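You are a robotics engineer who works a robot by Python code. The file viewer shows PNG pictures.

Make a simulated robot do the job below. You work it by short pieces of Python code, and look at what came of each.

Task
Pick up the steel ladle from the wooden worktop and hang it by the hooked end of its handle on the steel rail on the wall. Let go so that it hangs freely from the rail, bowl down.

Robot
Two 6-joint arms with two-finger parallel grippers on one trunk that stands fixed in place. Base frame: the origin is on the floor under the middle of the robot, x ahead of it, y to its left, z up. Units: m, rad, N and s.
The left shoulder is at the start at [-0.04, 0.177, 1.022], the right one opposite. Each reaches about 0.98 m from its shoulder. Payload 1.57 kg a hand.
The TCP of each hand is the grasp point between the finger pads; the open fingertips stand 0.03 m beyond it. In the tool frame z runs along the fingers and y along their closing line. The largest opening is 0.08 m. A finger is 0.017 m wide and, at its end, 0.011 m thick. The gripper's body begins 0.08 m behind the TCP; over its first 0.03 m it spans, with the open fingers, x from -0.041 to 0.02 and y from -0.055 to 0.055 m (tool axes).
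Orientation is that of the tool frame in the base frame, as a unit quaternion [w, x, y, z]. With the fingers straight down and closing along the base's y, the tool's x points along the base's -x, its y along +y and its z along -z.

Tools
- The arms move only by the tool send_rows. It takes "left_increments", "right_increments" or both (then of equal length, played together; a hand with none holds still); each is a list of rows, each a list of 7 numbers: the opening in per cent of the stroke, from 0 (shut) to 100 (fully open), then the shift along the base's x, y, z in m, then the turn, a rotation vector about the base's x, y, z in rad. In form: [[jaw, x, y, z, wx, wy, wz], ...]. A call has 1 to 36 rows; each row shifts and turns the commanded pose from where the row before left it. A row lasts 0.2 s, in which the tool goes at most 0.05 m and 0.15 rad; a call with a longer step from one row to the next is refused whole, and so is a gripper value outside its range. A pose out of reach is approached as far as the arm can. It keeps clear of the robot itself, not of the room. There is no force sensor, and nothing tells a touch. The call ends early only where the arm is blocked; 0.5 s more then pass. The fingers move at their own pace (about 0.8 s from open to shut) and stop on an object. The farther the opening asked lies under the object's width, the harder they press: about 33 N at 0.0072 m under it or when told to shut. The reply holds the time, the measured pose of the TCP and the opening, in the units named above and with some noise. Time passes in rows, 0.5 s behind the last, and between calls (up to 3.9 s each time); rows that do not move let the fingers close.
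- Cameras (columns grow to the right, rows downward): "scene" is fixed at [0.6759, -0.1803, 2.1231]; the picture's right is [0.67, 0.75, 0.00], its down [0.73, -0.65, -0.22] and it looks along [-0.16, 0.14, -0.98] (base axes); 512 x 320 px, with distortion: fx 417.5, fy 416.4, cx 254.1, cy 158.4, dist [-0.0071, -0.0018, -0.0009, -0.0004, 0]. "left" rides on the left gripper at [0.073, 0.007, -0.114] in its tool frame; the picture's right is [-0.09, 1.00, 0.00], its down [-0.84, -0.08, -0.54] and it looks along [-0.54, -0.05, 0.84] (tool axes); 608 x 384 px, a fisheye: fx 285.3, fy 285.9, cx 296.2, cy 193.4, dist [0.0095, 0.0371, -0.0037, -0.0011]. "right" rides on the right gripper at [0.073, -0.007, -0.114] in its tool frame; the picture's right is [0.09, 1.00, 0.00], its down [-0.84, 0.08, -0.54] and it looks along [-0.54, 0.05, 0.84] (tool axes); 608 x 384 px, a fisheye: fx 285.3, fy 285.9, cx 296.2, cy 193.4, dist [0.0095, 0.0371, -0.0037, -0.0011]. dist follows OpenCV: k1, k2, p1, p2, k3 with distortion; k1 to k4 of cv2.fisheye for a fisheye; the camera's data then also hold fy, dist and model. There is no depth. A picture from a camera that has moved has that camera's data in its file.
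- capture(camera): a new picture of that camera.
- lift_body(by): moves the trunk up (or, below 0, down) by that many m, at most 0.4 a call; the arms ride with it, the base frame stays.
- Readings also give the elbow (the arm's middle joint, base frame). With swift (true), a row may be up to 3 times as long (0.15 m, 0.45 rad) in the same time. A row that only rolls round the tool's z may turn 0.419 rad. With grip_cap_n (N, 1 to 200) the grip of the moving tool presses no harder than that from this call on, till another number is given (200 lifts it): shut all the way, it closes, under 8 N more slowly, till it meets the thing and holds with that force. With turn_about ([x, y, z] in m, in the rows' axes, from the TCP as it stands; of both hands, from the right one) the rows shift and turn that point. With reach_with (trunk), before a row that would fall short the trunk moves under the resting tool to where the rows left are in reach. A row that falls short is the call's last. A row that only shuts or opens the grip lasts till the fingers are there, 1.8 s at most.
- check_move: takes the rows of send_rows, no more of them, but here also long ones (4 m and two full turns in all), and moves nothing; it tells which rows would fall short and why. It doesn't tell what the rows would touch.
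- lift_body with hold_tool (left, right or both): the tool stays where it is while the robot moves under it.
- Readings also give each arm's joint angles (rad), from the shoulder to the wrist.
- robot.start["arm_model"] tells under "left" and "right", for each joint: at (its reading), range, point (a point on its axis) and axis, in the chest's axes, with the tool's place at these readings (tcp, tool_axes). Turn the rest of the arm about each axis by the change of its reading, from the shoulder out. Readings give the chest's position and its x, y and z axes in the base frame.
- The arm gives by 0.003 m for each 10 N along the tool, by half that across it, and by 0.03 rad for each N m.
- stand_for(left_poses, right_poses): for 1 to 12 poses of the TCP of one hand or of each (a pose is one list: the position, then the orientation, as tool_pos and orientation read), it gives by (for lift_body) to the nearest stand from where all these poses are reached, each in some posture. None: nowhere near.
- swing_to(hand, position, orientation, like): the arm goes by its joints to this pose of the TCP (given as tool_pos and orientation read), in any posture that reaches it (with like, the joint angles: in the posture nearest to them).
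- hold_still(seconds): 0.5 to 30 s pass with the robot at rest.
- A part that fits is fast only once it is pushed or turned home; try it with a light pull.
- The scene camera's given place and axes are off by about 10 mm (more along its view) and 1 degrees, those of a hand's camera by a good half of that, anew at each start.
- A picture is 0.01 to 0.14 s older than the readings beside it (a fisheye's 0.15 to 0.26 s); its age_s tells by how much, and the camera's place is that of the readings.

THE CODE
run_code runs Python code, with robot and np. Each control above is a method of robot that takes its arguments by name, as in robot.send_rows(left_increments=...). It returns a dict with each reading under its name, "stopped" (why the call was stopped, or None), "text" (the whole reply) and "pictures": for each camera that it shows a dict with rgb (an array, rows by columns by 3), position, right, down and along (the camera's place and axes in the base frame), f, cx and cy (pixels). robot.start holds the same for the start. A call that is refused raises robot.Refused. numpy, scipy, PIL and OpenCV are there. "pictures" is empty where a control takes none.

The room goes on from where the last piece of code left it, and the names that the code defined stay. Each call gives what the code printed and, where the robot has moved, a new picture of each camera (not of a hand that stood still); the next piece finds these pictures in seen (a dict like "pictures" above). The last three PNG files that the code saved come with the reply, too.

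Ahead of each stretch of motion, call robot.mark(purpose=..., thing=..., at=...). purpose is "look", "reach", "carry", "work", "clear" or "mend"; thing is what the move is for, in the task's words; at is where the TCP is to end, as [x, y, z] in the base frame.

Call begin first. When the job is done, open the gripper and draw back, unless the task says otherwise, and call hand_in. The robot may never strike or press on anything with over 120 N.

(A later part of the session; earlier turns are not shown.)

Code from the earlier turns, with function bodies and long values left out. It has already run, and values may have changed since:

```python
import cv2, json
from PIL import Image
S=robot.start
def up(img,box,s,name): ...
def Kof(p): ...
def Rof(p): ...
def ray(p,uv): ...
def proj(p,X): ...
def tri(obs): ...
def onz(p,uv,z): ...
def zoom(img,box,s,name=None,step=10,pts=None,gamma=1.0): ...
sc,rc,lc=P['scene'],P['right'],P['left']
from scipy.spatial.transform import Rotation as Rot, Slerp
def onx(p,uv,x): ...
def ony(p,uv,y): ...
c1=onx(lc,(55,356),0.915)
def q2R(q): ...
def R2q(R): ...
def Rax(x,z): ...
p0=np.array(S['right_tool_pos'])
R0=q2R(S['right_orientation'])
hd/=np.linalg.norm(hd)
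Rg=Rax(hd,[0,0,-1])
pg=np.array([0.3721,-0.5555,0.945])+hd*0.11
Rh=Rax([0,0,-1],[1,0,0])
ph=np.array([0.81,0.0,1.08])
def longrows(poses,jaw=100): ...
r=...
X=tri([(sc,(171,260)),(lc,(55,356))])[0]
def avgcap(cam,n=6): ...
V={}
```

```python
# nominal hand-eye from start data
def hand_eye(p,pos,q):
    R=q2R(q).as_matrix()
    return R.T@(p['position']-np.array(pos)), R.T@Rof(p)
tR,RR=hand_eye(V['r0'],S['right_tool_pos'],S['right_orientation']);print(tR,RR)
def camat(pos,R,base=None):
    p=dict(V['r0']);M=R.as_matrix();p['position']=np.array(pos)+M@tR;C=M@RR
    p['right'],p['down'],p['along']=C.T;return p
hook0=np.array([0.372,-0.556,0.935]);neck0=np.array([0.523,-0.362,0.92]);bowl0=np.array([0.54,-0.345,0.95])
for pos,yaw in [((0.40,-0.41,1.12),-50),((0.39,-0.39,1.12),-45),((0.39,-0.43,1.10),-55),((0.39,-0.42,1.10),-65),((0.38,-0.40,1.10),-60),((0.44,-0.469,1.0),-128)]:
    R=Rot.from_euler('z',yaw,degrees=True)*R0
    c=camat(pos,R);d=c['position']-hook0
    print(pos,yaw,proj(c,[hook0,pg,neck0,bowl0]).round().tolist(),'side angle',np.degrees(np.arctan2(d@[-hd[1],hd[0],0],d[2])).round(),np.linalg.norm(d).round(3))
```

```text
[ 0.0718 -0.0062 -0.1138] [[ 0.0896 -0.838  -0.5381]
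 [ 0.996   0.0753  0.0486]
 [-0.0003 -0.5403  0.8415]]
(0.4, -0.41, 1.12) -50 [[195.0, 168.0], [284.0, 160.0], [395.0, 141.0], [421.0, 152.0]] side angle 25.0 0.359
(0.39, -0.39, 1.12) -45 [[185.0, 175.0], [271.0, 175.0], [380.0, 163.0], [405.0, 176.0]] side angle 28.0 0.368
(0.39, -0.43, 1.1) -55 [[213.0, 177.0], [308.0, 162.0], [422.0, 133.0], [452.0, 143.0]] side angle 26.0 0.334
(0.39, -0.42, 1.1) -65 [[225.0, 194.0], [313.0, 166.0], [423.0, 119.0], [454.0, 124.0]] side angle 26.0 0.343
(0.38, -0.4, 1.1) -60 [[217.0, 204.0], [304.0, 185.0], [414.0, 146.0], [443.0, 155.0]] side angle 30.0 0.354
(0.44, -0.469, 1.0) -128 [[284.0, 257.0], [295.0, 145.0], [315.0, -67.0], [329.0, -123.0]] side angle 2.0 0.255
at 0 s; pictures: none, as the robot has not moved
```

```python
cmd={'p':p0.copy(),'R':R0}
def ease(n):
    t=np.linspace(0,1,n+1)
    if n<4: return t
    # trapezoid with soft ends
    v=np.minimum(1,np.minimum((np.arange(n)+.8)/2.2,(n-np.arange(n)-.2)/2.2))
    return np.r_[0,np.cumsum(v)/v.sum()]
def mkrows(fn,jaw,vmax=0.04,wmax=0.135,nmin=1):
    for n in range(nmin,37):
        s=ease(n);Ps=[fn(x) for x in s]
        rows=[]
        for i in range(n):
            j=jaw(s[i+1]) if callable(jaw) else jaw
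            rows.append([float(j),*map(float,Ps[i+1][0]-Ps[i][0]),*map(float,(Ps[i+1][1]*Ps[i][1].inv()).as_rotvec())])
        A=np.array(rows)
        if np.linalg.norm(A[:,1:4],axis=1).max()<=vmax and np.linalg.norm(A[:,4:],axis=1).max()<=wmax: return rows
    raise ValueError('too long')
def line(p1,R1,ctrl=None):
    a,Ra=cmd['p'].copy(),cmd['R'];p1=np.array(p1,float);w=(R1*Ra.inv()).as_rotvec()
    def fn(s):
        if ctrl is None: p=a+(p1-a)*s
        else: p=(1-s)**2*a+2*s*(1-s)*np.array(ctrl)+s*s*p1
        return p,Rot.from_rotvec(w*s)*Ra
    return fn
def send(rows,**kw):
    global last
    r=robot.send_rows(right_increments=rows,**kw);last=r
    for row in rows:
        cmd['p']=cmd['p']+np.array(row[1:4]);cmd['R']=Rot.from_rotvec(row[4:])*cmd['R']
    print(len(rows),'rows; stopped:',r['stopped']);
    print('pos',r['right_tool_pos'],'cmd',cmd['p'],'rot err',(q2R(r['right_orientation'])*cmd['R'].inv()).as_rotvec(),'open',r['right_opening'],'j',r['right_joint angles'],'elbow',r['right_elbow'],'chest',r['chest position'])
    return r
robot.mark(purpose='reach',thing='steel ladle',at=[0.44,-0.469,0.945])
R1=Rot.from_euler('z',-68,degrees=True)*Rax([-1,0,0],[0,0,-1])
rows=mkrows(line([0.385,-0.42,1.10],R1,ctrl=[0.378,-0.33,1.25]),100,vmax=0.045)
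r=send(rows)
V['r1']=avgcap('right');T={'r0':(p0,R0),'r1':(np.array(r['right_tool_pos']),q2R(r['right_orientation']))}
zoom(V['r1']['rgb'],(0,0,608,384),2.5,'a.png',step=50)
```

```text
11 rows; stopped: None
pos [0.3834, -0.4208, 1.1001] cmd [ 0.385 -0.42   1.1  ] rot err [ 0.0033 -0.0022 -0.0069] open 0.0801 j [0.562, 0.119, 0.0, 1.56, 0.063, 1.475, 0.627] elbow [0.0324, -0.1991, 1.3568] chest [-0.0707, 0.0005, 1.0248]
at 3 s; pictures: scene, right, a.png
```

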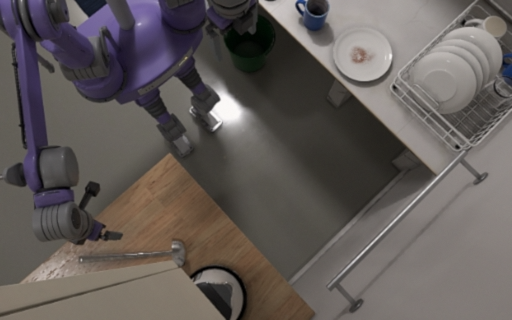

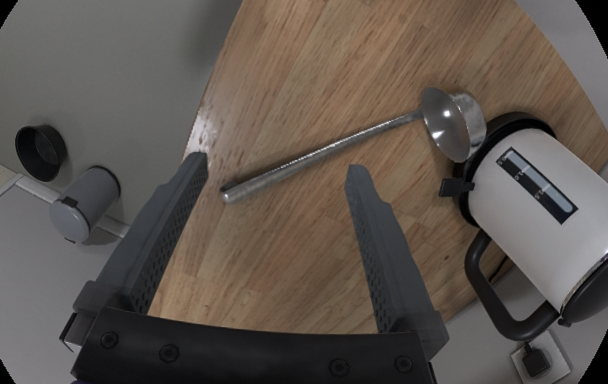

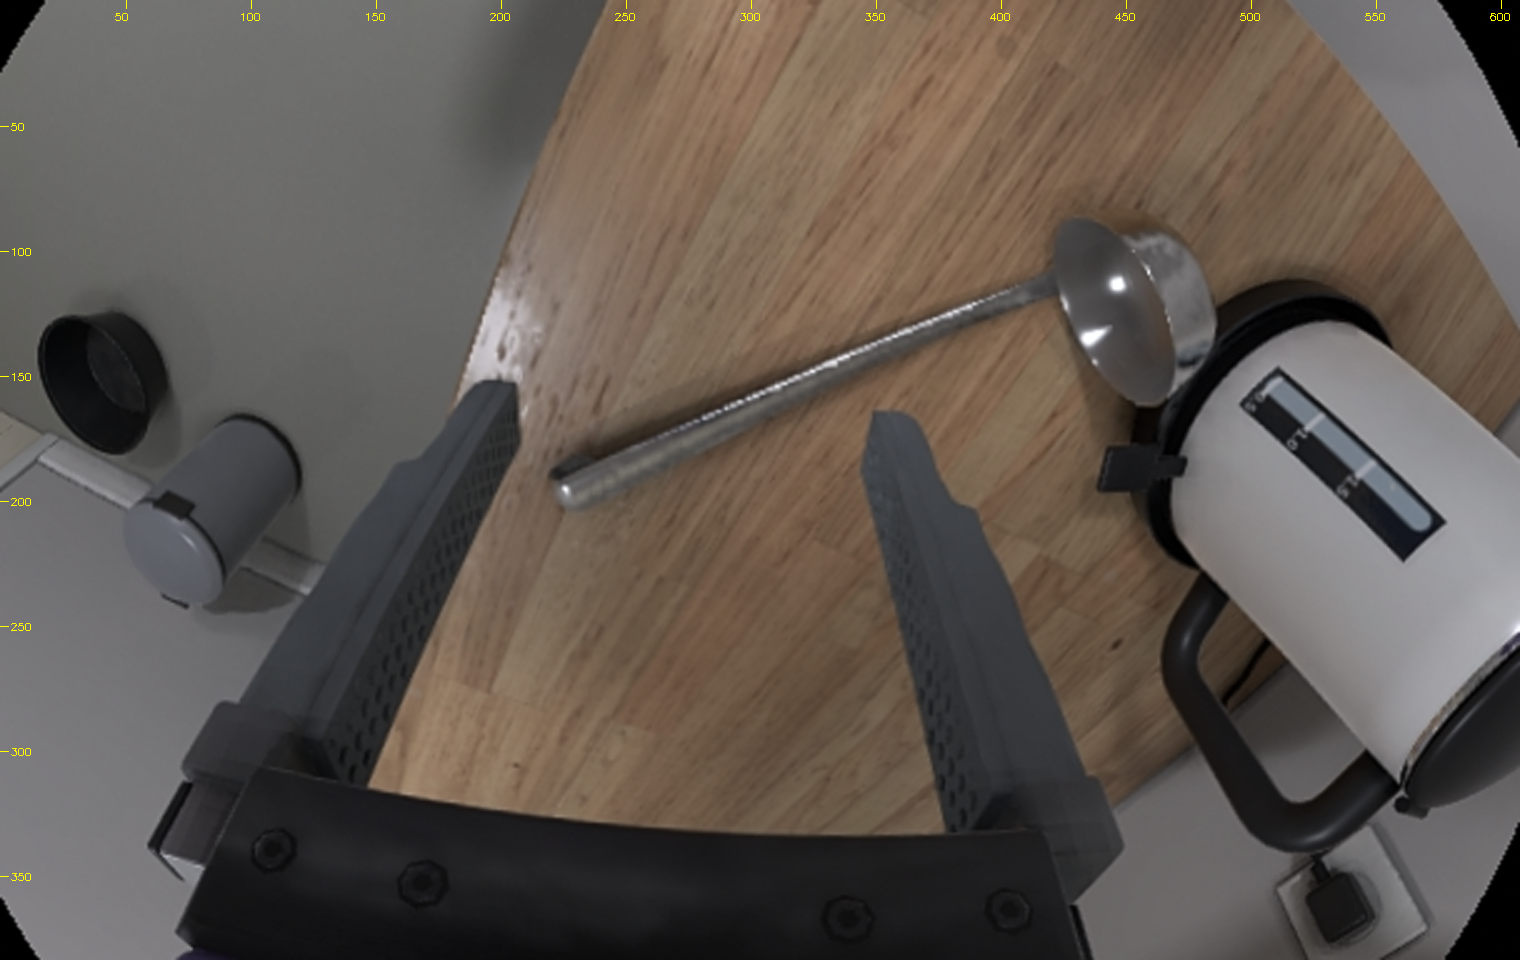

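```python
V['s1']=avgcap('scene')
def ortho(p,z,box=(0.28,0.92,-0.85,-0.16),res=0.001):
    xs=np.arange(box[0],box[1],res);ys=np.arange(box[2],box[3],res)
    X,Y=np.meshgrid(xs,ys,indexing='ij')
    uv=proj(p,np.stack([X.ravel(),Y.ravel(),np.full(X.size,z)],1)).reshape(*X.shape,2).astype(np.float32)
    return cv2.remap(p['rgb'],uv[...,0],uv[...,1],cv2.INTER_CUBIC),uv
O={k:ortho(V[k],0.912) for k in ['r0','r1','l0','s0']}
Image.fromarray(np.vstack([np.hstack([O['r0'][0],O['r1'][0]]),np.hstack([O['l0'][0],O['s0'][0]])])).save('a.png')
zoom(V['r1']['rgb'],(210,168,270,213),20,'b.png',step=5,gamma=.7)
zoom(V['r1']['rgb'],(385,75,500,175),10,'c.png',step=10,gamma=.7)
```

```text
at 3 s; pictures: a.png, b.png, c.png
```

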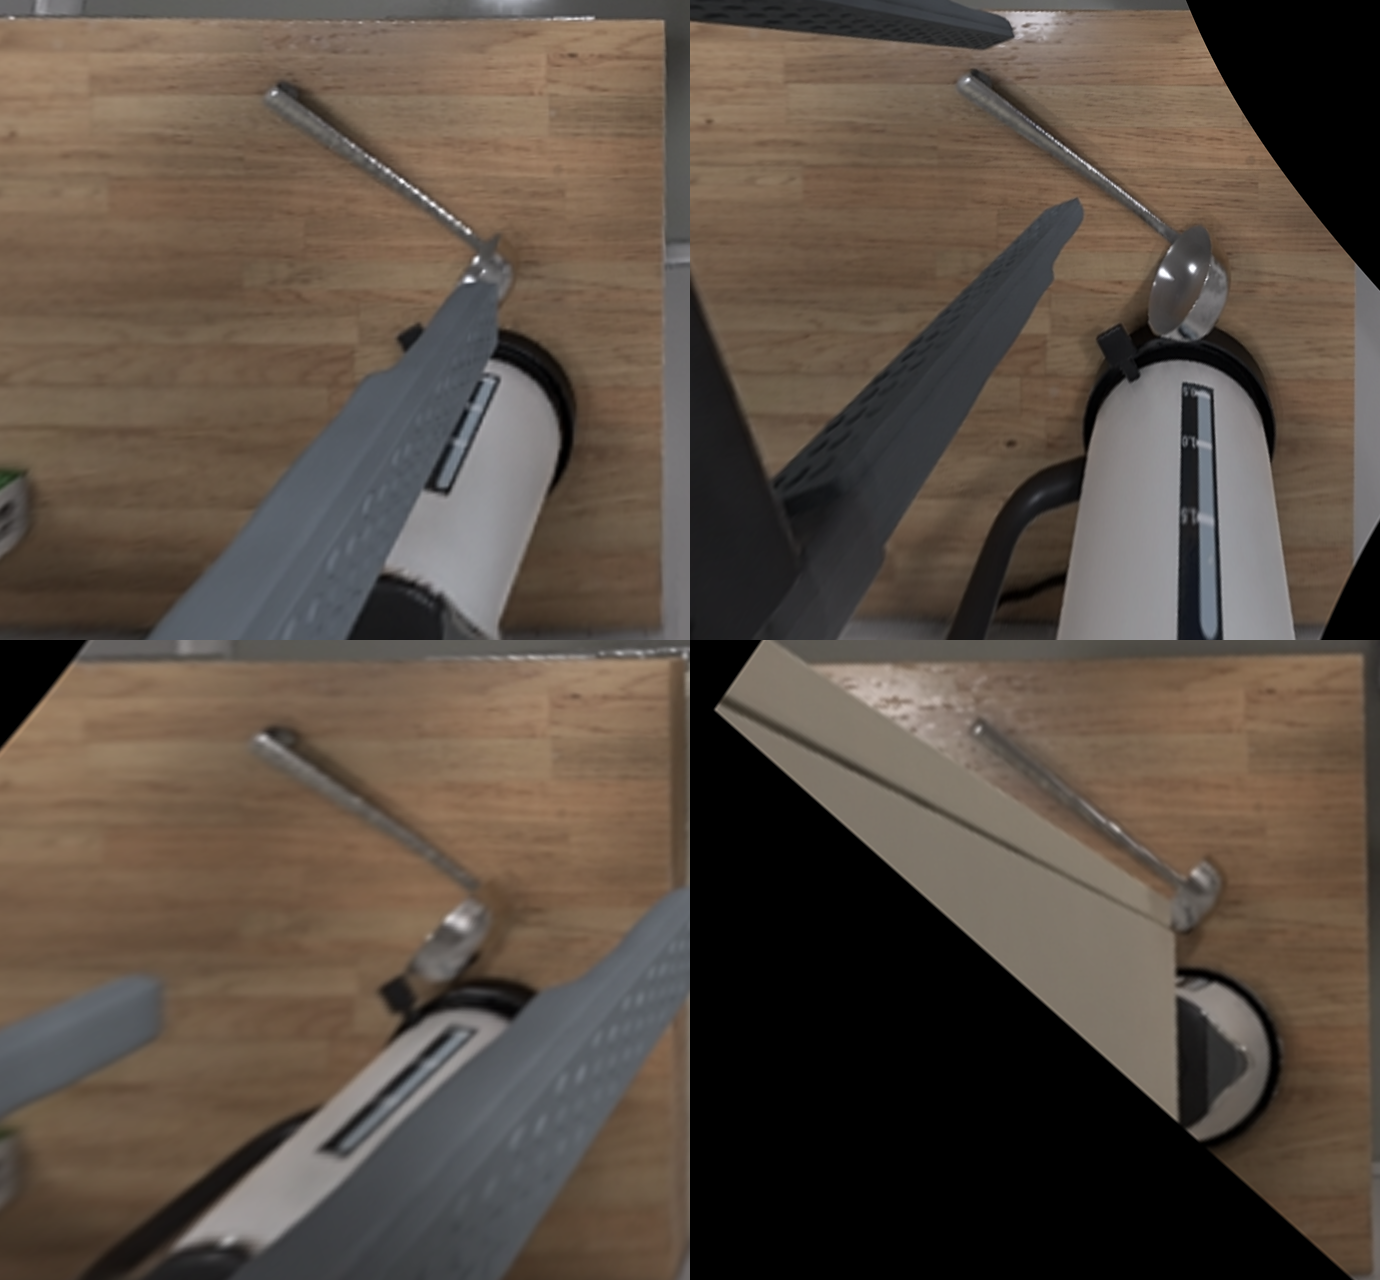

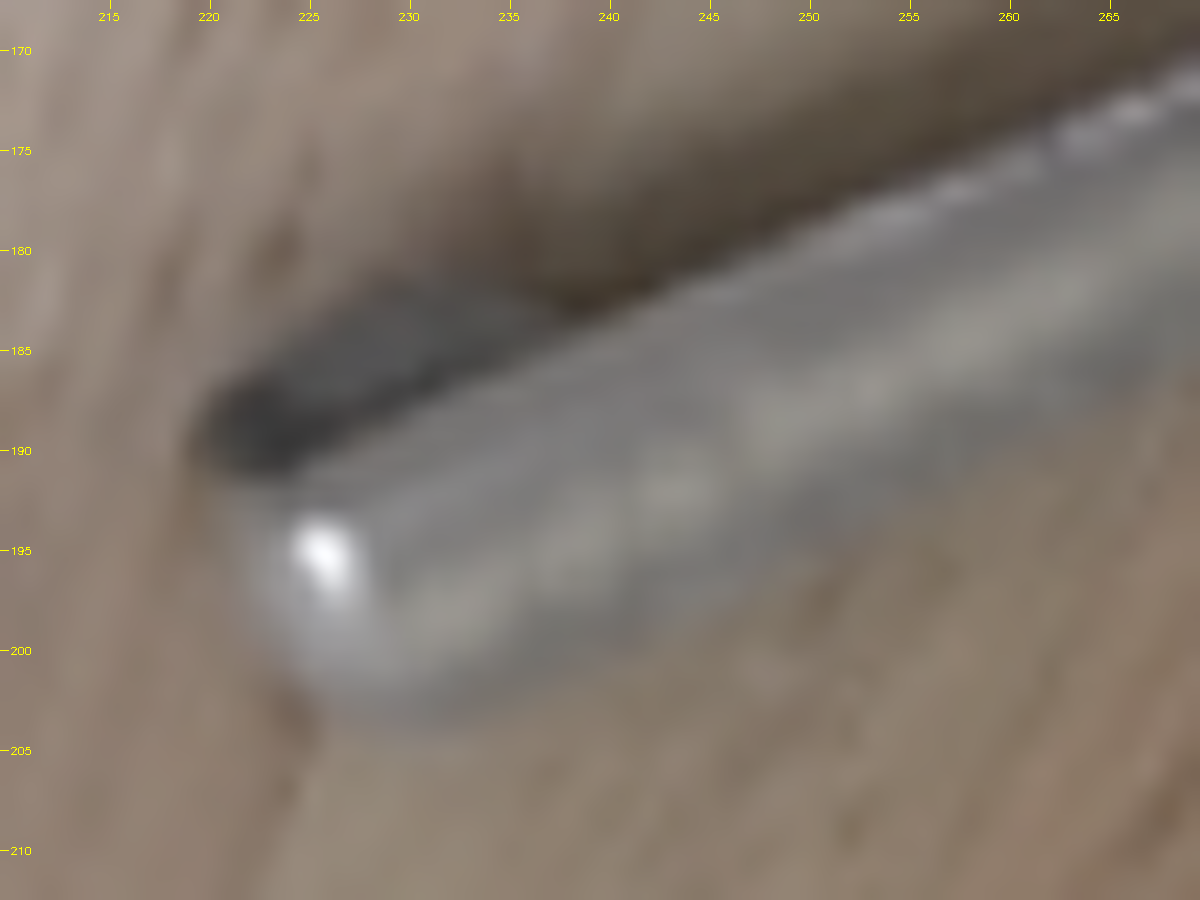

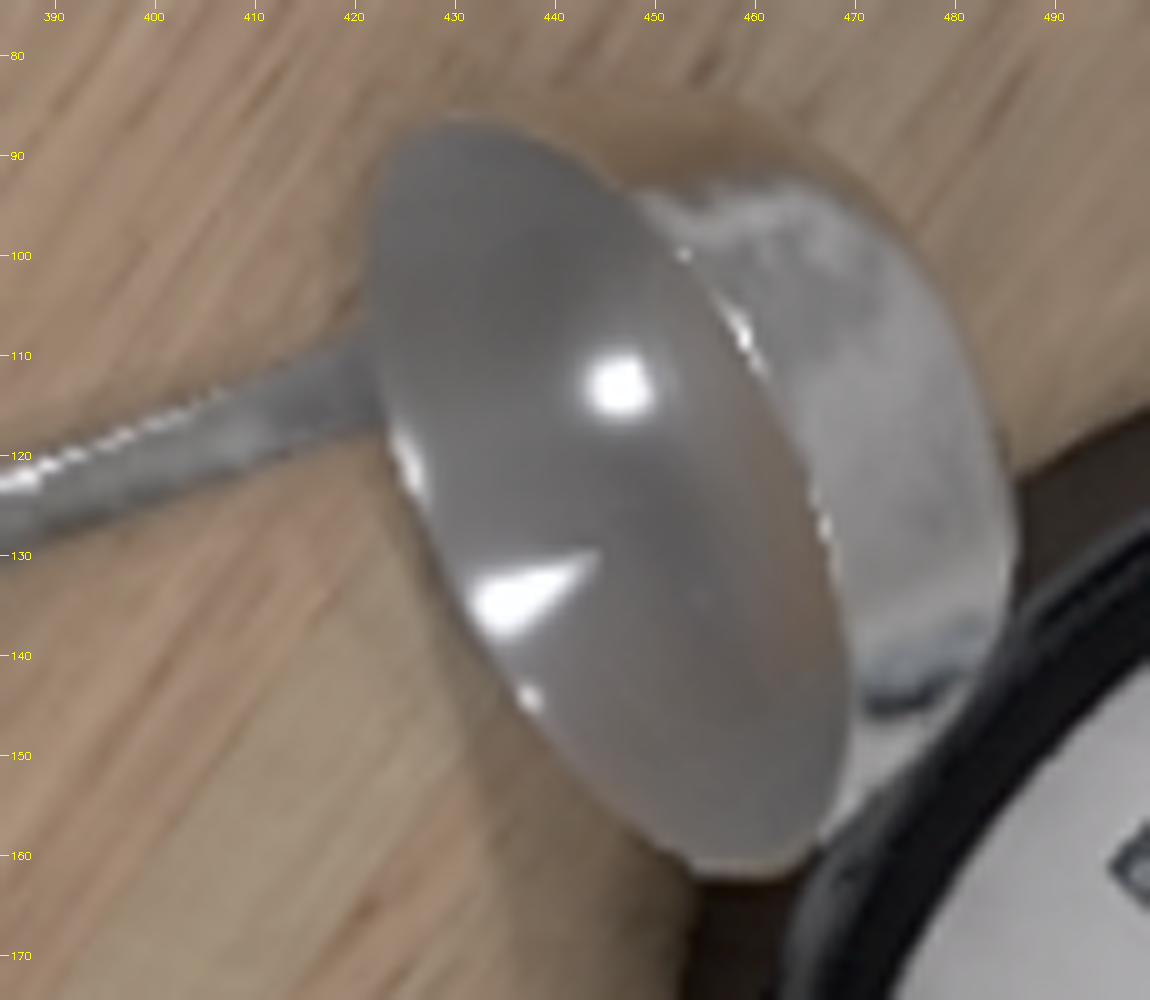

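```python
from scipy.optimize import least_squares
from scipy.ndimage import map_coordinates, gaussian_filter
def woodmask(img):
    f=img.astype(float)+1
    m=((f[...,0]/f[...,2]>1.22)&(f[...,0]>75)).astype(np.uint8)
    return cv2.erode(m,np.ones((5,5),np.uint8))
def hp(img,s1=1.0,s2=7):
    g=np.log(img.astype(np.float32).mean(2)+5)
    return (gaussian_filter(g,s1)-gaussian_filter(g,s2)).astype(np.float32)
def ladlemask(box,res):
    xs=np.arange(box[0],box[1],res);ys=np.arange(box[2],box[3],res)
    X,Y=np.meshgrid(xs,ys,indexing='ij')
    a=(X-0.372)*hd[0]+(Y+0.556)*hd[1];b=-(X-0.372)*hd[1]+(Y+0.556)*hd[0]
    return ~((a>-0.045)&(a<0.3)&(abs(b)<0.035))
def match(pa,pb,z,box=(0.28,0.92,-0.85,-0.16),res=0.001,h=22,sr=16,step=16,thr=0.6,s1=1.0):
    A,uva=ortho(pa,z,box,res);B,uvb=ortho(pb,z,box,res)
    lm=ladlemask(box,res)
    ma,mb=woodmask(A)&lm,woodmask(B)&lm;a,b=hp(A,s1),hp(B,s1);out=[]
    for i in range(h+sr,A.shape[0]-h-sr,step):
        for j in range(h+sr,A.shape[1]-h-sr,step):
            if ma[i-h:i+h+1,j-h:j+h+1].mean()<0.995 or mb[i-h:i+h+1,j-h:j+h+1].mean()<0.97: continue
            c=cv2.matchTemplate(b[i-h-sr:i+h+sr+1,j-h-sr:j+h+sr+1],a[i-h:i+h+1,j-h:j+h+1],cv2.TM_CCOEFF_NORMED)
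            k,l=np.unravel_index(c.argmax(),c.shape)
            if c[k,l]<thr or min(k,l)==0 or max(k,l)==2*sr: continue
            dk=.5*(c[k-1,l]-c[k+1,l])/(c[k-1,l]-2*c[k,l]+c[k+1,l]);dl=.5*(c[k,l-1]-c[k,l+1])/(c[k,l-1]-2*c[k,l]+c[k,l+1])
            ii,jj=i+k-sr+dk,j+l-sr+dl
            out.append((uva[i,j].astype(float),np.array([map_coordinates(uvb[...,m],[[ii],[jj]],order=1)[0] for m in (0,1)],float),c[k,l]))
    return out
def rays(p,uv):
    uv=np.atleast_2d(np.array(uv,float))
    x=(uv[:,0]-p['cx'])/p['f'];y=(uv[:,1]-p['cy'])/p['fy']
    if p['model']=='fisheye':
        td=np.hypot(x,y);t=td.copy();k=p['dist']
        for i in range(8):
            t-=(t*(1+k[0]*t**2+k[1]*t**4+k[2]*t**6+k[3]*t**8)-td)/(1+3*k[0]*t**2+5*k[1]*t**4+7*k[2]*t**6+9*k[3]*t**8)
        s=np.sin(t)/np.maximum(td,1e-9);v=np.stack([x*s,y*s,np.cos(t)],1)
    else:
        n=cv2.undistortPoints(uv.reshape(-1,1,2),Kof(p),p['dist'])[:,0];v=np.c_[n,np.ones(len(n))];v/=np.linalg.norm(v,axis=1)[:,None]
    return v@Rof(p).T
def corr(p,x):
    q=dict(p);C=Rof(p)
    q['position']=p['position']+C@x[:3]
    C2=C@Rot.from_rotvec(x[3:6]).as_matrix()
    q['right'],q['down'],q['along']=C2.T
    return q
def onzs(p,uv,z):
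    d=rays(p,uv);o=p['position'];return o+d*((z-o[2])/d[:,2])[:,None]
M={}
for a,b,s1 in [('r0','r1',1.2),('r0','l0',2),('r0','s0',2),('r1','s0',2),('r1','l0',2)]:
    M[a,b]=match(V[a],V[b],0.912,s1=s1);print(a,b,len(M[a,b]),np.mean([m[2] for m in M[a,b]]))
def camx(k,x):
    i={'r':0,'l':6,'s':12}[k[0]];return x[i:i+6]
def cams(x,keys):
    out={}
    for k in keys:
        c=corr(V[k],camx(k,x))
        if k in pk: c=corr(c,x[19+6*pk.index(k):25+6*pk.index(k)])
        out[k]=c
    return out
pk=['r0','r1']
PT=[]  # free points: list of [(view,uv),...]
PT.append([('s0',(328,288)),('l0',(233,340.5))]);PT.append([('s0',(465,151)),('r0',(479,325.8))])
PT.append([('s0',(356,305)),('l0',(249,354))]);PT.append([('s0',(480.5,178)),('r0',(459,340.5)),('l0',(420.5,339))])
def resid(x):
    C=cams(x,V.keys());z=x[18];r=[]
    for (a,b),ms in M.items():
        if not ms: continue
        A=onzs(C[a],[m[0] for m in ms],z);B=onzs(C[b],[m[1] for m in ms],z)
        sg=0.0007 if a[0]==b[0]=='r' else 0.0015
        r.append(((A-B)[:,:2]/sg/max(1,np.sqrt(len(ms)/25))).ravel())
    Xs=[]
    for ob in PT:
        X,_=tri([(C[k],uv) for k,uv in ob]);Xs.append(X)
        for k,uv in ob: r.append((proj(C[k],X)[0]-uv)/0.8)
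    r.append(np.array([Xs[0][2]-Xs[1][2],Xs[2][2]-Xs[3][2],Xs[0][2]-Xs[2][2],Xs[0][0]-Xs[1][0]-(Xs[2][0]-Xs[3][0])])/0.002)
    r.append(x[0:3]/0.004);r.append(x[3:6]/0.008);r.append(x[6:9]/0.004);r.append(x[9:12]/0.008);r.append(x[12:15]/np.array([.008,.008,.015]));r.append(x[15:18]/0.013)
    for i in range(len(pk)):
        r.append(x[19+6*i:22+6*i]/0.0006);r.append(x[22+6*i:25+6*i]/0.0012)
    return np.concatenate(r)
def solve():
    global xs,C
    x0=np.zeros(19+6*len(pk));x0[18]=0.912
    s=least_squares(resid,x0,loss='soft_l1',x_scale=0.005);xs=s.x
    sd=np.sqrt(np.diag(np.linalg.inv(s.jac.T@s.jac)))
    print('cost',s.cost);print('r',xs[:6],sd[:6]);print('l',xs[6:12]);print('s',xs[12:18]);print('z',xs[18],sd[18]);print(xs[19:].reshape(-1,6))
    C=cams(xs,V.keys())
    for (a,b),ms in M.items():
        if ms: print(a,b,len(ms),np.median(abs(onzs(C[a],[m[0] for m in ms],xs[18])-onzs(C[b],[m[1] for m in ms],xs[18])),0))
    for ob in PT: print(tri([(C[k],uv) for k,uv in ob]))
solve()
print('hook',tri([(C['s0'],(79.5,259)),(C['r0'],(103.5,67)),(C['l0'],(47,132.5)),(C['r1'],(222,196))]))
print('neck',tri([(C['s0'],(171,252.5)),(C['r0'],(198,137)),(C['l0'],(126,172)),(C['r1'],(422,112.5))]))
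```

```text
r0 r1 367 0.9061043
r0 l0 498 0.9267532
r0 s0 166 0.9436195
r1 s0 80 0.92829293
r1 l0 61 0.8496697
cost 180.32874524407322
r [ 0.0091 -0.0017 -0.0105 -0.006   0.0056 -0.0062] [0.0014 0.0024 0.0038 0.0019 0.0033 0.0049]
l [-0.0004 -0.0002  0.0026  0.0077 -0.0029  0.0015]
s [-0.006  -0.0034  0.0098 -0.0027  0.0024  0.0107]
z 0.9240528105597067 0.004838347317347869
[[-0.     -0.0002  0.0001  0.0001  0.0002  0.0013]
 [ 0.0001  0.0001 -0.0002 -0.0002 -0.0001 -0.0017]]
r0 r1 367 [0.0002 0.0002 0.    ]
r0 l0 498 [0.0005 0.0004 0.    ]
r0 s0 166 [0.0001 0.0002 0.    ]
r1 s0 80 [0.0001 0.0003 0.    ]
r1 l0 61 [0.0002 0.0005 0.    ]
(array([ 0.8386, -0.1187,  1.1616]), [0.0007, 0.0007])
(array([0.8354, 0.3372, 1.1626]), [0.0011, 0.0011])
(array([ 0.9056, -0.0978,  1.1619]), [0.0005, 0.0005])
(array([0.9033, 0.3148, 1.1614]), [0.0002, 0.001, 0.001])
hook (array([ 0.3663, -0.5494,  0.9471]), [0.0008, 0.0015, 0.0018, 0.0039])
neck (array([ 0.5173, -0.3555,  0.9326]), [0.0027, 0.0022, 0.0056, 0.0022])
at 3 s; pictures: none, as the robot has not moved
```

```python
a=zoom(V['r1']['rgb'],(165,140,225,200),12,step=5,gamma=.6);b=zoom(V['r1']['rgb'],(335,150,395,210),12,step=5,gamma=.6)
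Image.fromarray(np.hstack([a,b])).save('a.png')
a=zoom(V['r0']['rgb'],(165,140,225,200),12,step=5,gamma=.8);b=zoom(V['r0']['rgb'],(335,150,395,210),12,step=5,gamma=.8)
Image.fromarray(np.hstack([a,b])).save('b.png')
tips=np.array([[.0085,-.04,.03],[-.0085,-.04,.03],[.0085,.04,.03],[-.0085,.04,.03]])
def toolpts(k,pts): return T[k][0]+T[k][1].apply(pts)
print(proj(V['r1'],toolpts('r1',tips)));print(proj(C['r1'],toolpts('r1',tips)))
```

```text
[[225.877  144.9816]
 [226.6336 171.5286]
 [366.6125 156.7581]
 [360.7104 182.1975]]
[[214.1248 148.4964]
 [215.1866 173.0757]
 [346.3287 159.9491]
 [341.3016 183.8566]]
at 3 s; pictures: a.png, b.png
```

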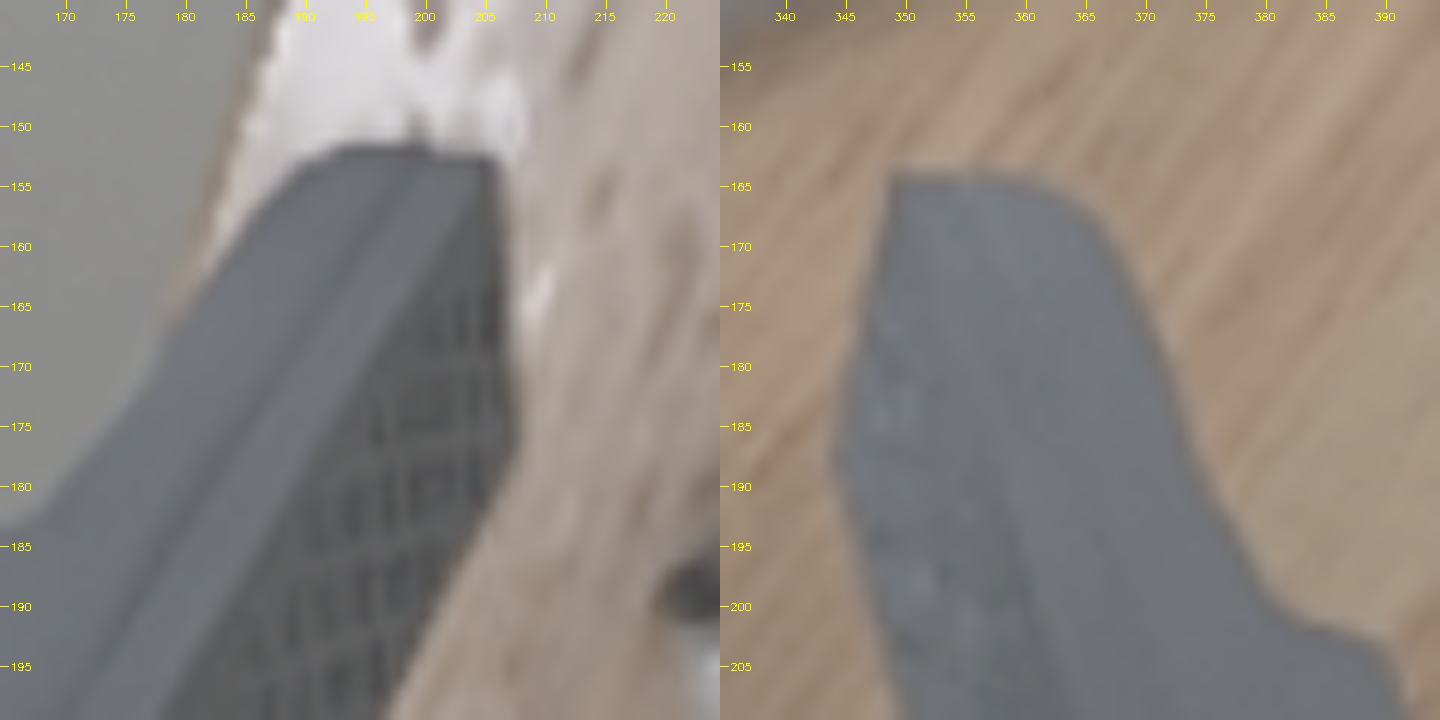

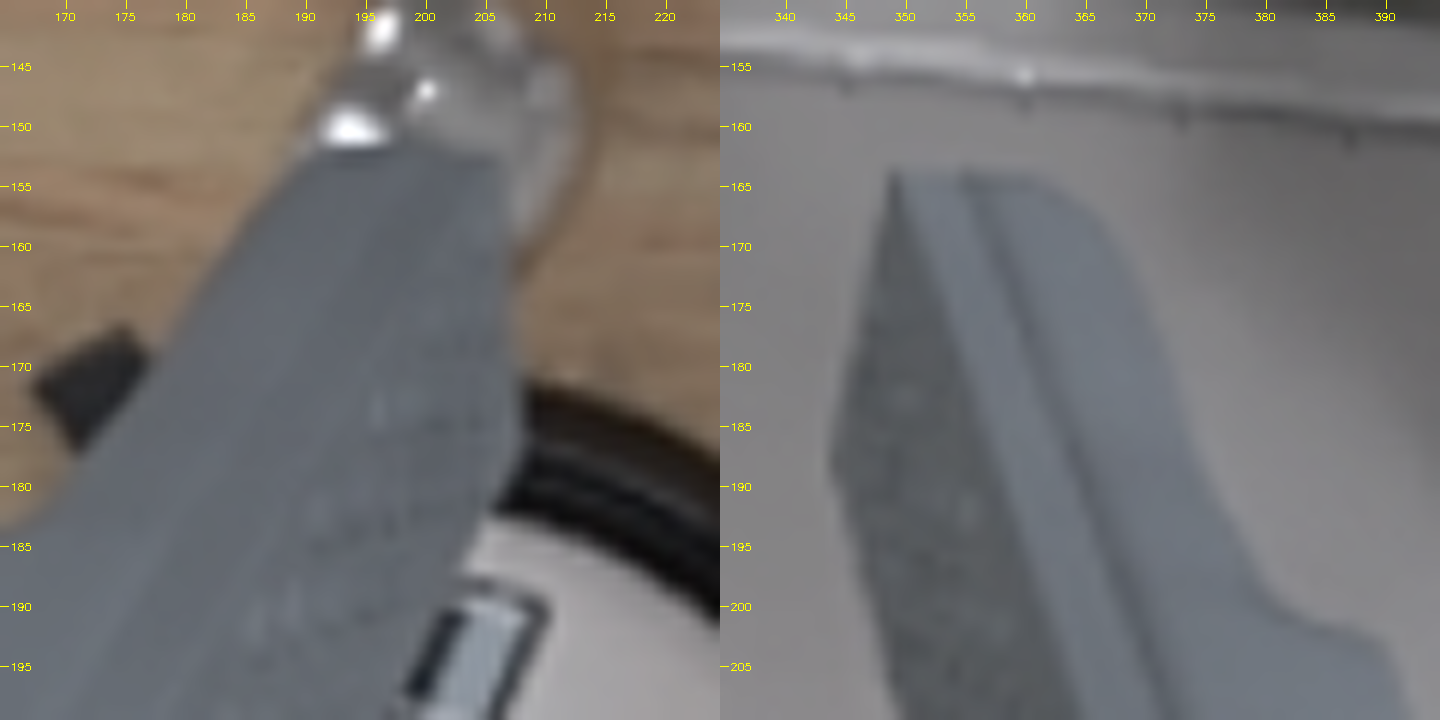

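```python
T['l0']=(np.array(S['left_tool_pos']),q2R(S['left_orientation']))
print(proj(V['l0'],toolpts('l0',tips)))
a=zoom(V['l0']['rgb'],(175,145,235,205),12,step=5,gamma=.7);b=zoom(V['l0']['rgb'],(350,135,410,195),12,step=5,gamma=.7)
Image.fromarray(np.hstack([a,b])).save('a.png')
TIP={'r':np.array([(206,152.5),(208,177),(348.7,163.8),(343.6,188)])}
def nomcam(side):
    p=dict(V['r0']);s=1 if side=='l' else -1
    if side=='r':
        t=np.array([0.0728,-0.0066,-0.1140]);Rm=np.mean([T[k][1].as_matrix().T@Rof(V[k]) for k in T if k[0]=='r'],0)
        t=np.mean([T[k][1].inv().apply(V[k]['position']-T[k][0]) for k in T if k[0]=='r'],0)
    else:
        Rm=T['l0'][1].as_matrix().T@Rof(V['l0']);t=T['l0'][1].inv().apply(V['l0']['position']-T['l0'][0])
    Rm=Rot.from_matrix(Rm).as_matrix()
    p['position']=t;p['right'],p['down'],p['along']=Rm.T;return p
print(nomcam('r')['position'],nomcam('l')['position'])
resid0=resid
def resid(x):
    r=[resid0(x)]
    for s,uv in TIP.items():
        r.append(((proj(corr(NC[s],camx(s,x)),tips)-uv)/1.0).ravel())
    return np.concatenate(r)
NC={s:nomcam(s) for s in 'rl'}
solve()
print(proj(corr(NC['r'],xs[:6]),tips)-TIP['r'])
```

```text
[[222.7039 155.4863]
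 [228.7338 180.9853]
 [363.3272 143.3208]
 [362.8076 170.0312]]
[ 0.0726 -0.0064 -0.1144] [ 0.072   0.0083 -0.1156]
cost 186.08541818785187
r [ 0.0104 -0.005  -0.001  -0.0064  0.0034 -0.0049] [0.0006 0.0005 0.0015 0.0018 0.0026 0.0035]
l [ 0.0016 -0.0028  0.0119  0.008  -0.0049  0.0029]
s [-0.0037 -0.0009  0.0152 -0.0049  0.0027  0.013 ]
z 0.9121623943972283 0.0023857219778163864
[[-0.0007 -0.0001 -0.0002  0.0003 -0.0004  0.0011]
 [ 0.0004 -0.0003 -0.0002 -0.0002  0.0003 -0.0015]]
r0 r1 367 [0.0002 0.0002 0.    ]
r0 l0 498 [0.0005 0.0004 0.    ]
r0 s0 166 [0.0001 0.0002 0.    ]
r1 s0 80 [0.0001 0.0002 0.    ]
r1 l0 61 [0.0002 0.0005 0.    ]
(array([ 0.8436, -0.1195,  1.1509]), [0.0006, 0.0006])
(array([0.8415, 0.3387, 1.151 ]), [0.0009, 0.0009])
(array([ 0.911 , -0.0986,  1.1511]), [0.0005, 0.0005])
(array([0.9097, 0.316 , 1.1501]), [0.0002, 0.0007, 0.0009])
[[ 1.2787 -0.5195]
 [ 0.9249  0.9279]
 [-0.5198 -0.306 ]
 [-0.7577  0.8026]]
at 3 s; pictures: a.png
```

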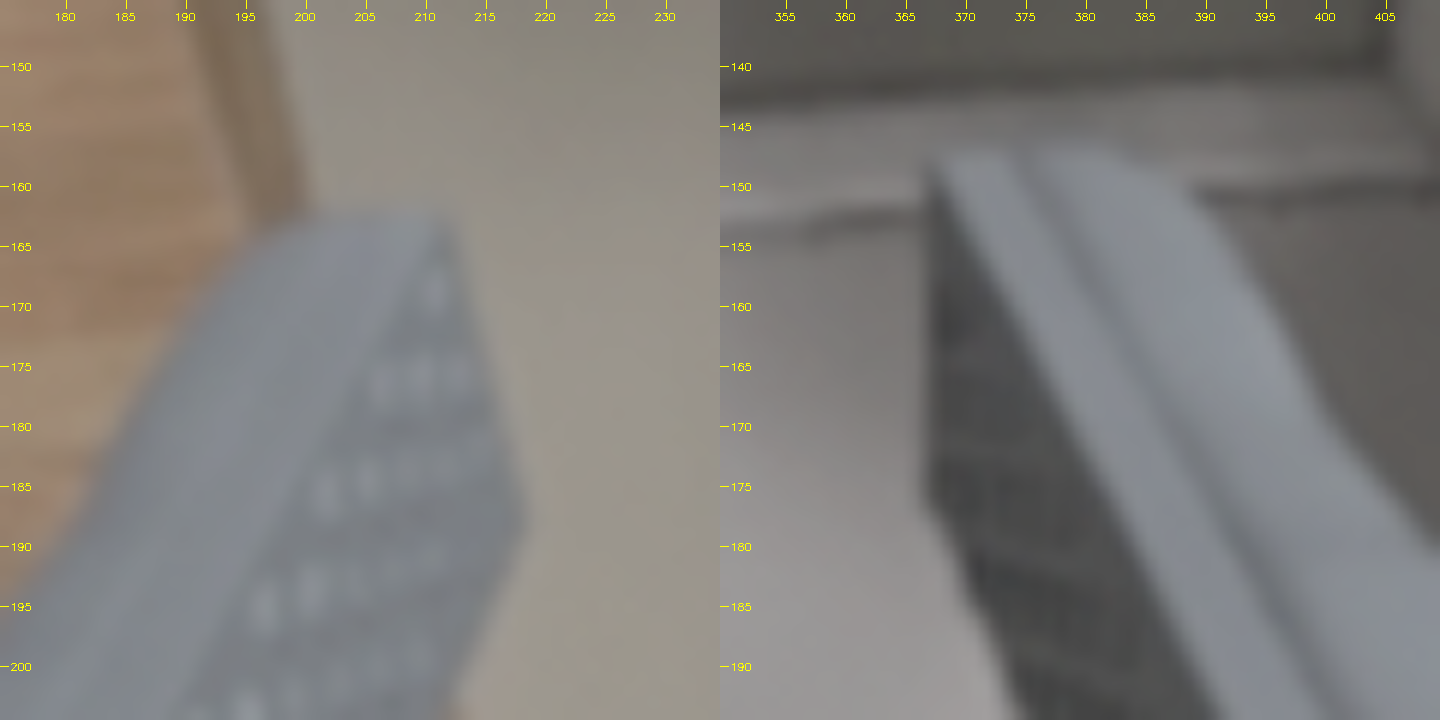

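```python
TIP['l']=np.array([(212.3,162.3),(218.7,188.5),(366.7,147.5),(366.5,176.5)])
NC['l']['position']=np.array([0.0728,0.007,-0.1145])
pk=['r0','r1','l0']
solve()
print('hook',tri([(C['s0'],(79.5,259)),(C['r0'],(103.5,67)),(C['l0'],(47,132.5)),(C['r1'],(222,196))]))
print('neck',tri([(C['s0'],(171,252.5)),(C['r0'],(198,137)),(C['l0'],(126,172)),(C['r1'],(422,112.5))]))
# ladle-aligned orthophotos
def ortho2(p,o,e1,e2,r1,r2,res):
    a=np.arange(*r1,res);b=np.arange(*r2,res);A,B=np.meshgrid(a,b)
    X=o+A[...,None]*e1+B[...,None]*e2
    uv=proj(p,X.reshape(-1,3)).reshape(*A.shape,2).astype(np.float32)
    return cv2.remap(p['rgb'],uv[...,0],uv[...,1],cv2.INTER_CUBIC)
nd=np.array([-hd[1],hd[0],0])
def strips(keys,o,name,r1=(-0.03,0.31),r2=(-0.025,0.025),res=0.00025,e1=None,e2=None):
    ims=[]
    for k in keys:
        im=ortho2(C[k],o,hd if e1 is None else e1,nd if e2 is None else e2,r1,r2,res);im=(255*(im/255.)**.7).astype(np.uint8)
        for a in np.arange(np.ceil(r1[0]/.02)*.02,r1[1],0.02):
            X=int((a-r1[0])/res);cv2.line(im,(X,0),(X,8),(255,255,0),1);cv2.putText(im,'%d'%round(a*1000),(X-8,20),0,.35,(255,255,0),1)
        for b in np.arange(np.ceil(r2[0]/.01)*.01,r2[1],0.01):
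            Y=int(round((b-r2[0])/res));cv2.line(im,(0,Y),(8,Y),(255,255,0),1);cv2.putText(im,'%d'%round(b*1000),(10,Y+4),0,.35,(255,255,0),1)
        im[int(round(-r2[0]/res)),::6]=(255,0,0);cv2.putText(im,k,(40,40),0,.6,(0,255,255),1);ims.append(im)
    Image.fromarray(np.vstack(ims)).save(name)
h0=tri([(C['s0'],(79.5,259)),(C['r0'],(103.5,67)),(C['l0'],(47,132.5)),(C['r1'],(222,196))])[0]
strips(['s0','r0','r1','l0'],np.r_[h0[:2],0.93],'a.png')
```

```text
cost 188.39124026847526
r [ 0.0108 -0.0051  0.     -0.0065  0.0014 -0.0035] [0.0004 0.0005 0.001  0.0018 0.0021 0.0029]
l [ 0.0043 -0.0025  0.0142  0.008  -0.0076  0.0042]
s [-0.0024 -0.0001  0.0134 -0.0053  0.0029  0.0152]
z 0.9096131622044861 0.001620860207779927
[[-0.0002  0.0001 -0.0003  0.0004 -0.0003  0.0011]
 [ 0.0004 -0.0006  0.     -0.0003  0.0004 -0.0013]
 [-0.0002 -0.     -0.0001  0.0001 -0.0003  0.0001]]
r0 r1 367 [0.0002 0.0002 0.    ]
r0 l0 498 [0.0004 0.0005 0.    ]
r0 s0 166 [0.0001 0.0002 0.    ]
r1 s0 80 [0.0001 0.0002 0.    ]
r1 l0 61 [0.0001 0.0005 0.    ]
(array([ 0.8462, -0.1199,  1.1484]), [0.0006, 0.0006])
(array([0.8451, 0.3399, 1.1487]), [0.0008, 0.0008])
(array([ 0.914 , -0.0991,  1.1485]), [0.0004, 0.0004])
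(array([0.9135, 0.3169, 1.1474]), [0.0005, 0.0011, 0.0015])
hook (array([ 0.368 , -0.5527,  0.9334]), [0.0008, 0.0014, 0.0018, 0.0039])
neck (array([ 0.5213, -0.3578,  0.9183]), [0.0027, 0.0022, 0.0056, 0.0022])
at 3 s; pictures: a.png
```

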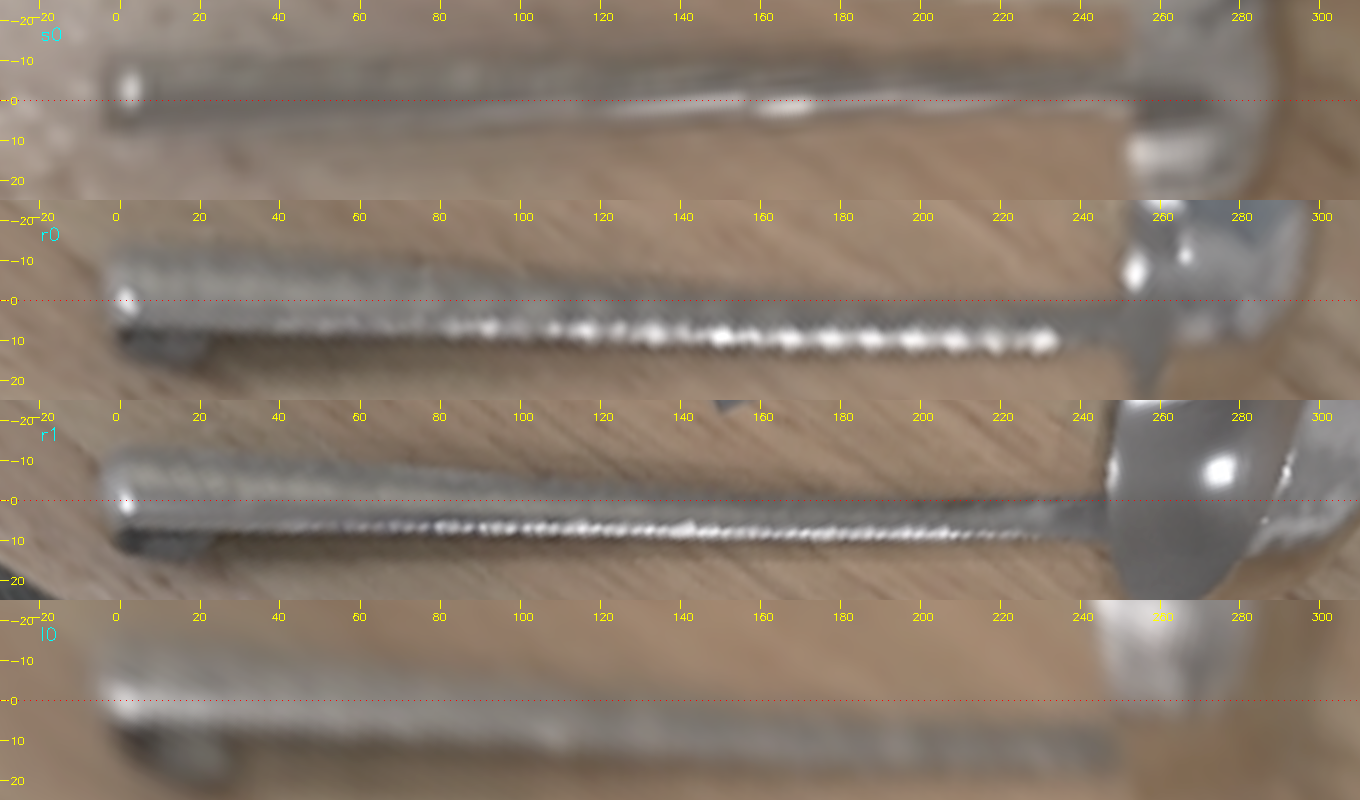

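```python
ang=np.radians(51.75);hd2=np.array([np.cos(ang),np.sin(ang),0])
pg=np.r_[h0[:2],0]+hd*0.105+nd*(-0.003);pg[2]=0.9426
Rg=Rax(hd2,[0,0,-1]);print(pg)
robot.mark(purpose='reach',thing='steel ladle',at=[float(v) for v in pg])
pre=pg+[0,0,0.045]
rows=mkrows(line(pre,Rg,ctrl=pre+[0,0,0.07]),lambda s:100-50*min(1,s*1.3),vmax=0.04,wmax=0.145)
r=send(rows)
def snap(k,cam='right',n=6):
    rs=[robot.capture(camera=cam) for i in range(n)]
    ps=[r['pictures'][cam] for r in rs]
    p=dict(ps[-1]); p['rgb']=np.mean([q['rgb'].astype(float) for q in ps],0).round().astype(np.uint8)
    for a in ['position','right','down','along']: p[a]=np.mean([q[a] for q in ps],0)
    V[k]=p
    if cam!='scene' and cam+'_tool_pos' in rs[0]:
        T[k]=(np.mean([r[cam+'_tool_pos'] for r in rs],0),q2R(rs[-1][cam+'_orientation']))
        print(k,T[k][0],np.std([r[cam+'_tool_pos'] for r in rs],0),rs[-1][cam+'_opening'])
    return rs
rs=snap('r2');print(rs[0].keys())
zoom(V['r2']['rgb'],(0,0,608,384),2.5,'a.png',step=50)
```

```text
[ 0.4349 -0.4717  0.9426]
9 rows; stopped: None
pos [0.4349, -0.471, 0.9851] cmd [ 0.4349 -0.4717  0.9876] rot err [ 0.0017 -0.0036 -0.0036] open 0.0397 j [0.579, 0.394, 0.0, 1.827, 0.065, 1.475, 1.66] elbow [0.1068, -0.2484, 1.3224] chest [-0.0708, 0.0005, 1.0248]
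dict_keys(['stopped', 'text', 'taken', 'pictures'])
at 5 s; pictures: scene, right, a.png
```

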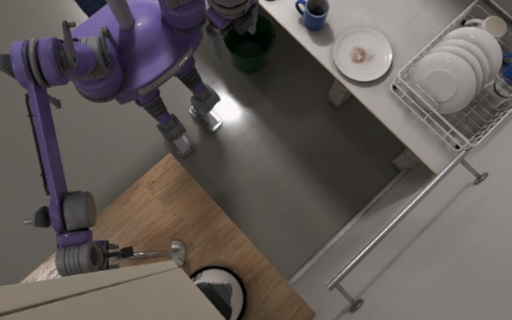

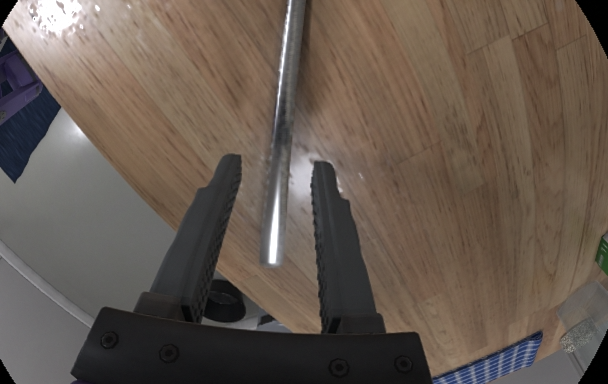

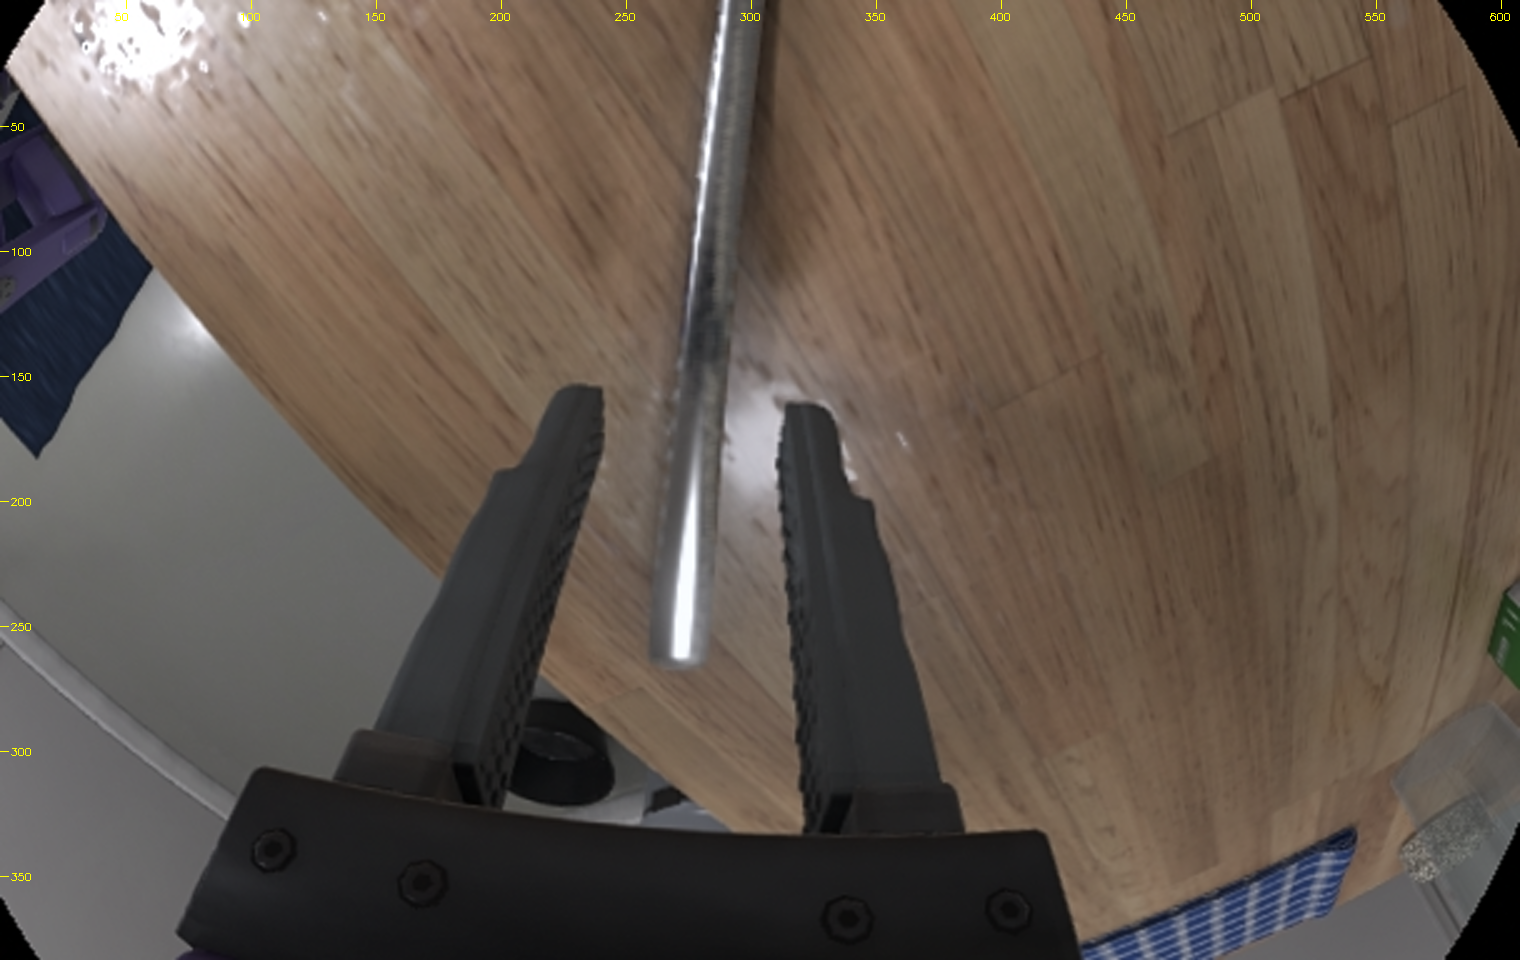

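```python
print(rs[0]['text'],[ (q['pictures']['right']['position']) for q in rs])
T['r2']=(np.array(r['right_tool_pos']),q2R(r['right_orientation']))
def toolfromcam(p,side='r'):
    Rm=Rof(p)@Rof(NC[side]).T
    return p['position']-Rm@NC[side]['position'],Rot.from_matrix(Rm)
print(toolfromcam(V['r2'])[0],toolfromcam(seen['right'])[0],[T[k][1].inv().apply(V[k]['position']-T[k][0]) for k in ['r0','r1','r2']])
C['r2']=corr(V['r2'],xs[:6])
for a,b,s1 in [('r1','r2',1.0),('r0','r2',1.3)]:
    M[a,b]=match(C[a],C[b],xs[18],s1=s1,sr=8,h=18);print(a,b,len(M[a,b]),np.mean([m[2] for m in M[a,b]]))
pk=['r0','r1','l0','r2']
solve()
a=zoom(V['r2']['rgb'],(215,140,335,200),10,'b.png',step=5,gamma=.6)
strips(['s0','r0','r1','r2'],np.r_[h0[:2],0.923],'a.png')
```

```text
taken [array([ 0.4738, -0.41  ,  1.101 ]), array([ 0.4738, -0.41  ,  1.101 ]), array([ 0.4738, -0.41  ,  1.101 ]), array([ 0.4738, -0.41  ,  1.101 ]), array([ 0.4738, -0.41  ,  1.101 ]), array([ 0.4738, -0.41  ,  1.101 ])]
[ 0.434  -0.4707  0.9864] [ 0.434  -0.4707  0.9864] [array([ 0.0718, -0.0062, -0.1138]), array([ 0.0735, -0.0066, -0.115 ]), array([ 0.0724, -0.0073, -0.1157])]
r1 r2 222 0.9208443
r0 r2 371 0.872424
cost 219.2441609647478
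r [ 0.0106 -0.0052  0.     -0.007   0.0021 -0.003 ] [0.0004 0.0004 0.001  0.0011 0.0018 0.0026]
l [ 0.0042 -0.0027  0.0141  0.0073 -0.0073  0.0061]
s [-0.0028  0.0002  0.0114 -0.0056  0.0041  0.017 ]
z 0.9079756944183924 0.001387313835770735
[[-0.0004 -0.0001 -0.0002  0.0002 -0.0009  0.0029]
 [ 0.0002 -0.0009  0.001   0.0007 -0.0005  0.    ]
 [-0.0001 -0.     -0.0001  0.0001 -0.0002  0.0002]
 [-0.      0.0001 -0.0013 -0.0008  0.0023 -0.0079]]
r0 r1 367 [0.0002 0.0002 0.    ]
r0 l0 498 [0.0005 0.0004 0.    ]
r0 s0 166 [0.0001 0.0002 0.    ]
r1 s0 80 [0.0001 0.0002 0.    ]
r1 l0 61 [0.0001 0.0005 0.    ]
r1 r2 222 [0.0001 0.0002 0.    ]
r0 r2 371 [0.0002 0.0003 0.    ]
(array([ 0.8477, -0.1206,  1.1478]), [0.0008, 0.0008])
(array([0.8476, 0.3404, 1.1487]), [0.0008, 0.0008])
(array([ 0.9157, -0.0999,  1.148 ]), [0.0003, 0.0003])
(array([0.9161, 0.3173, 1.1474]), [0.0005, 0.0012, 0.0016])
at 5 s; pictures: b.png, a.png
```

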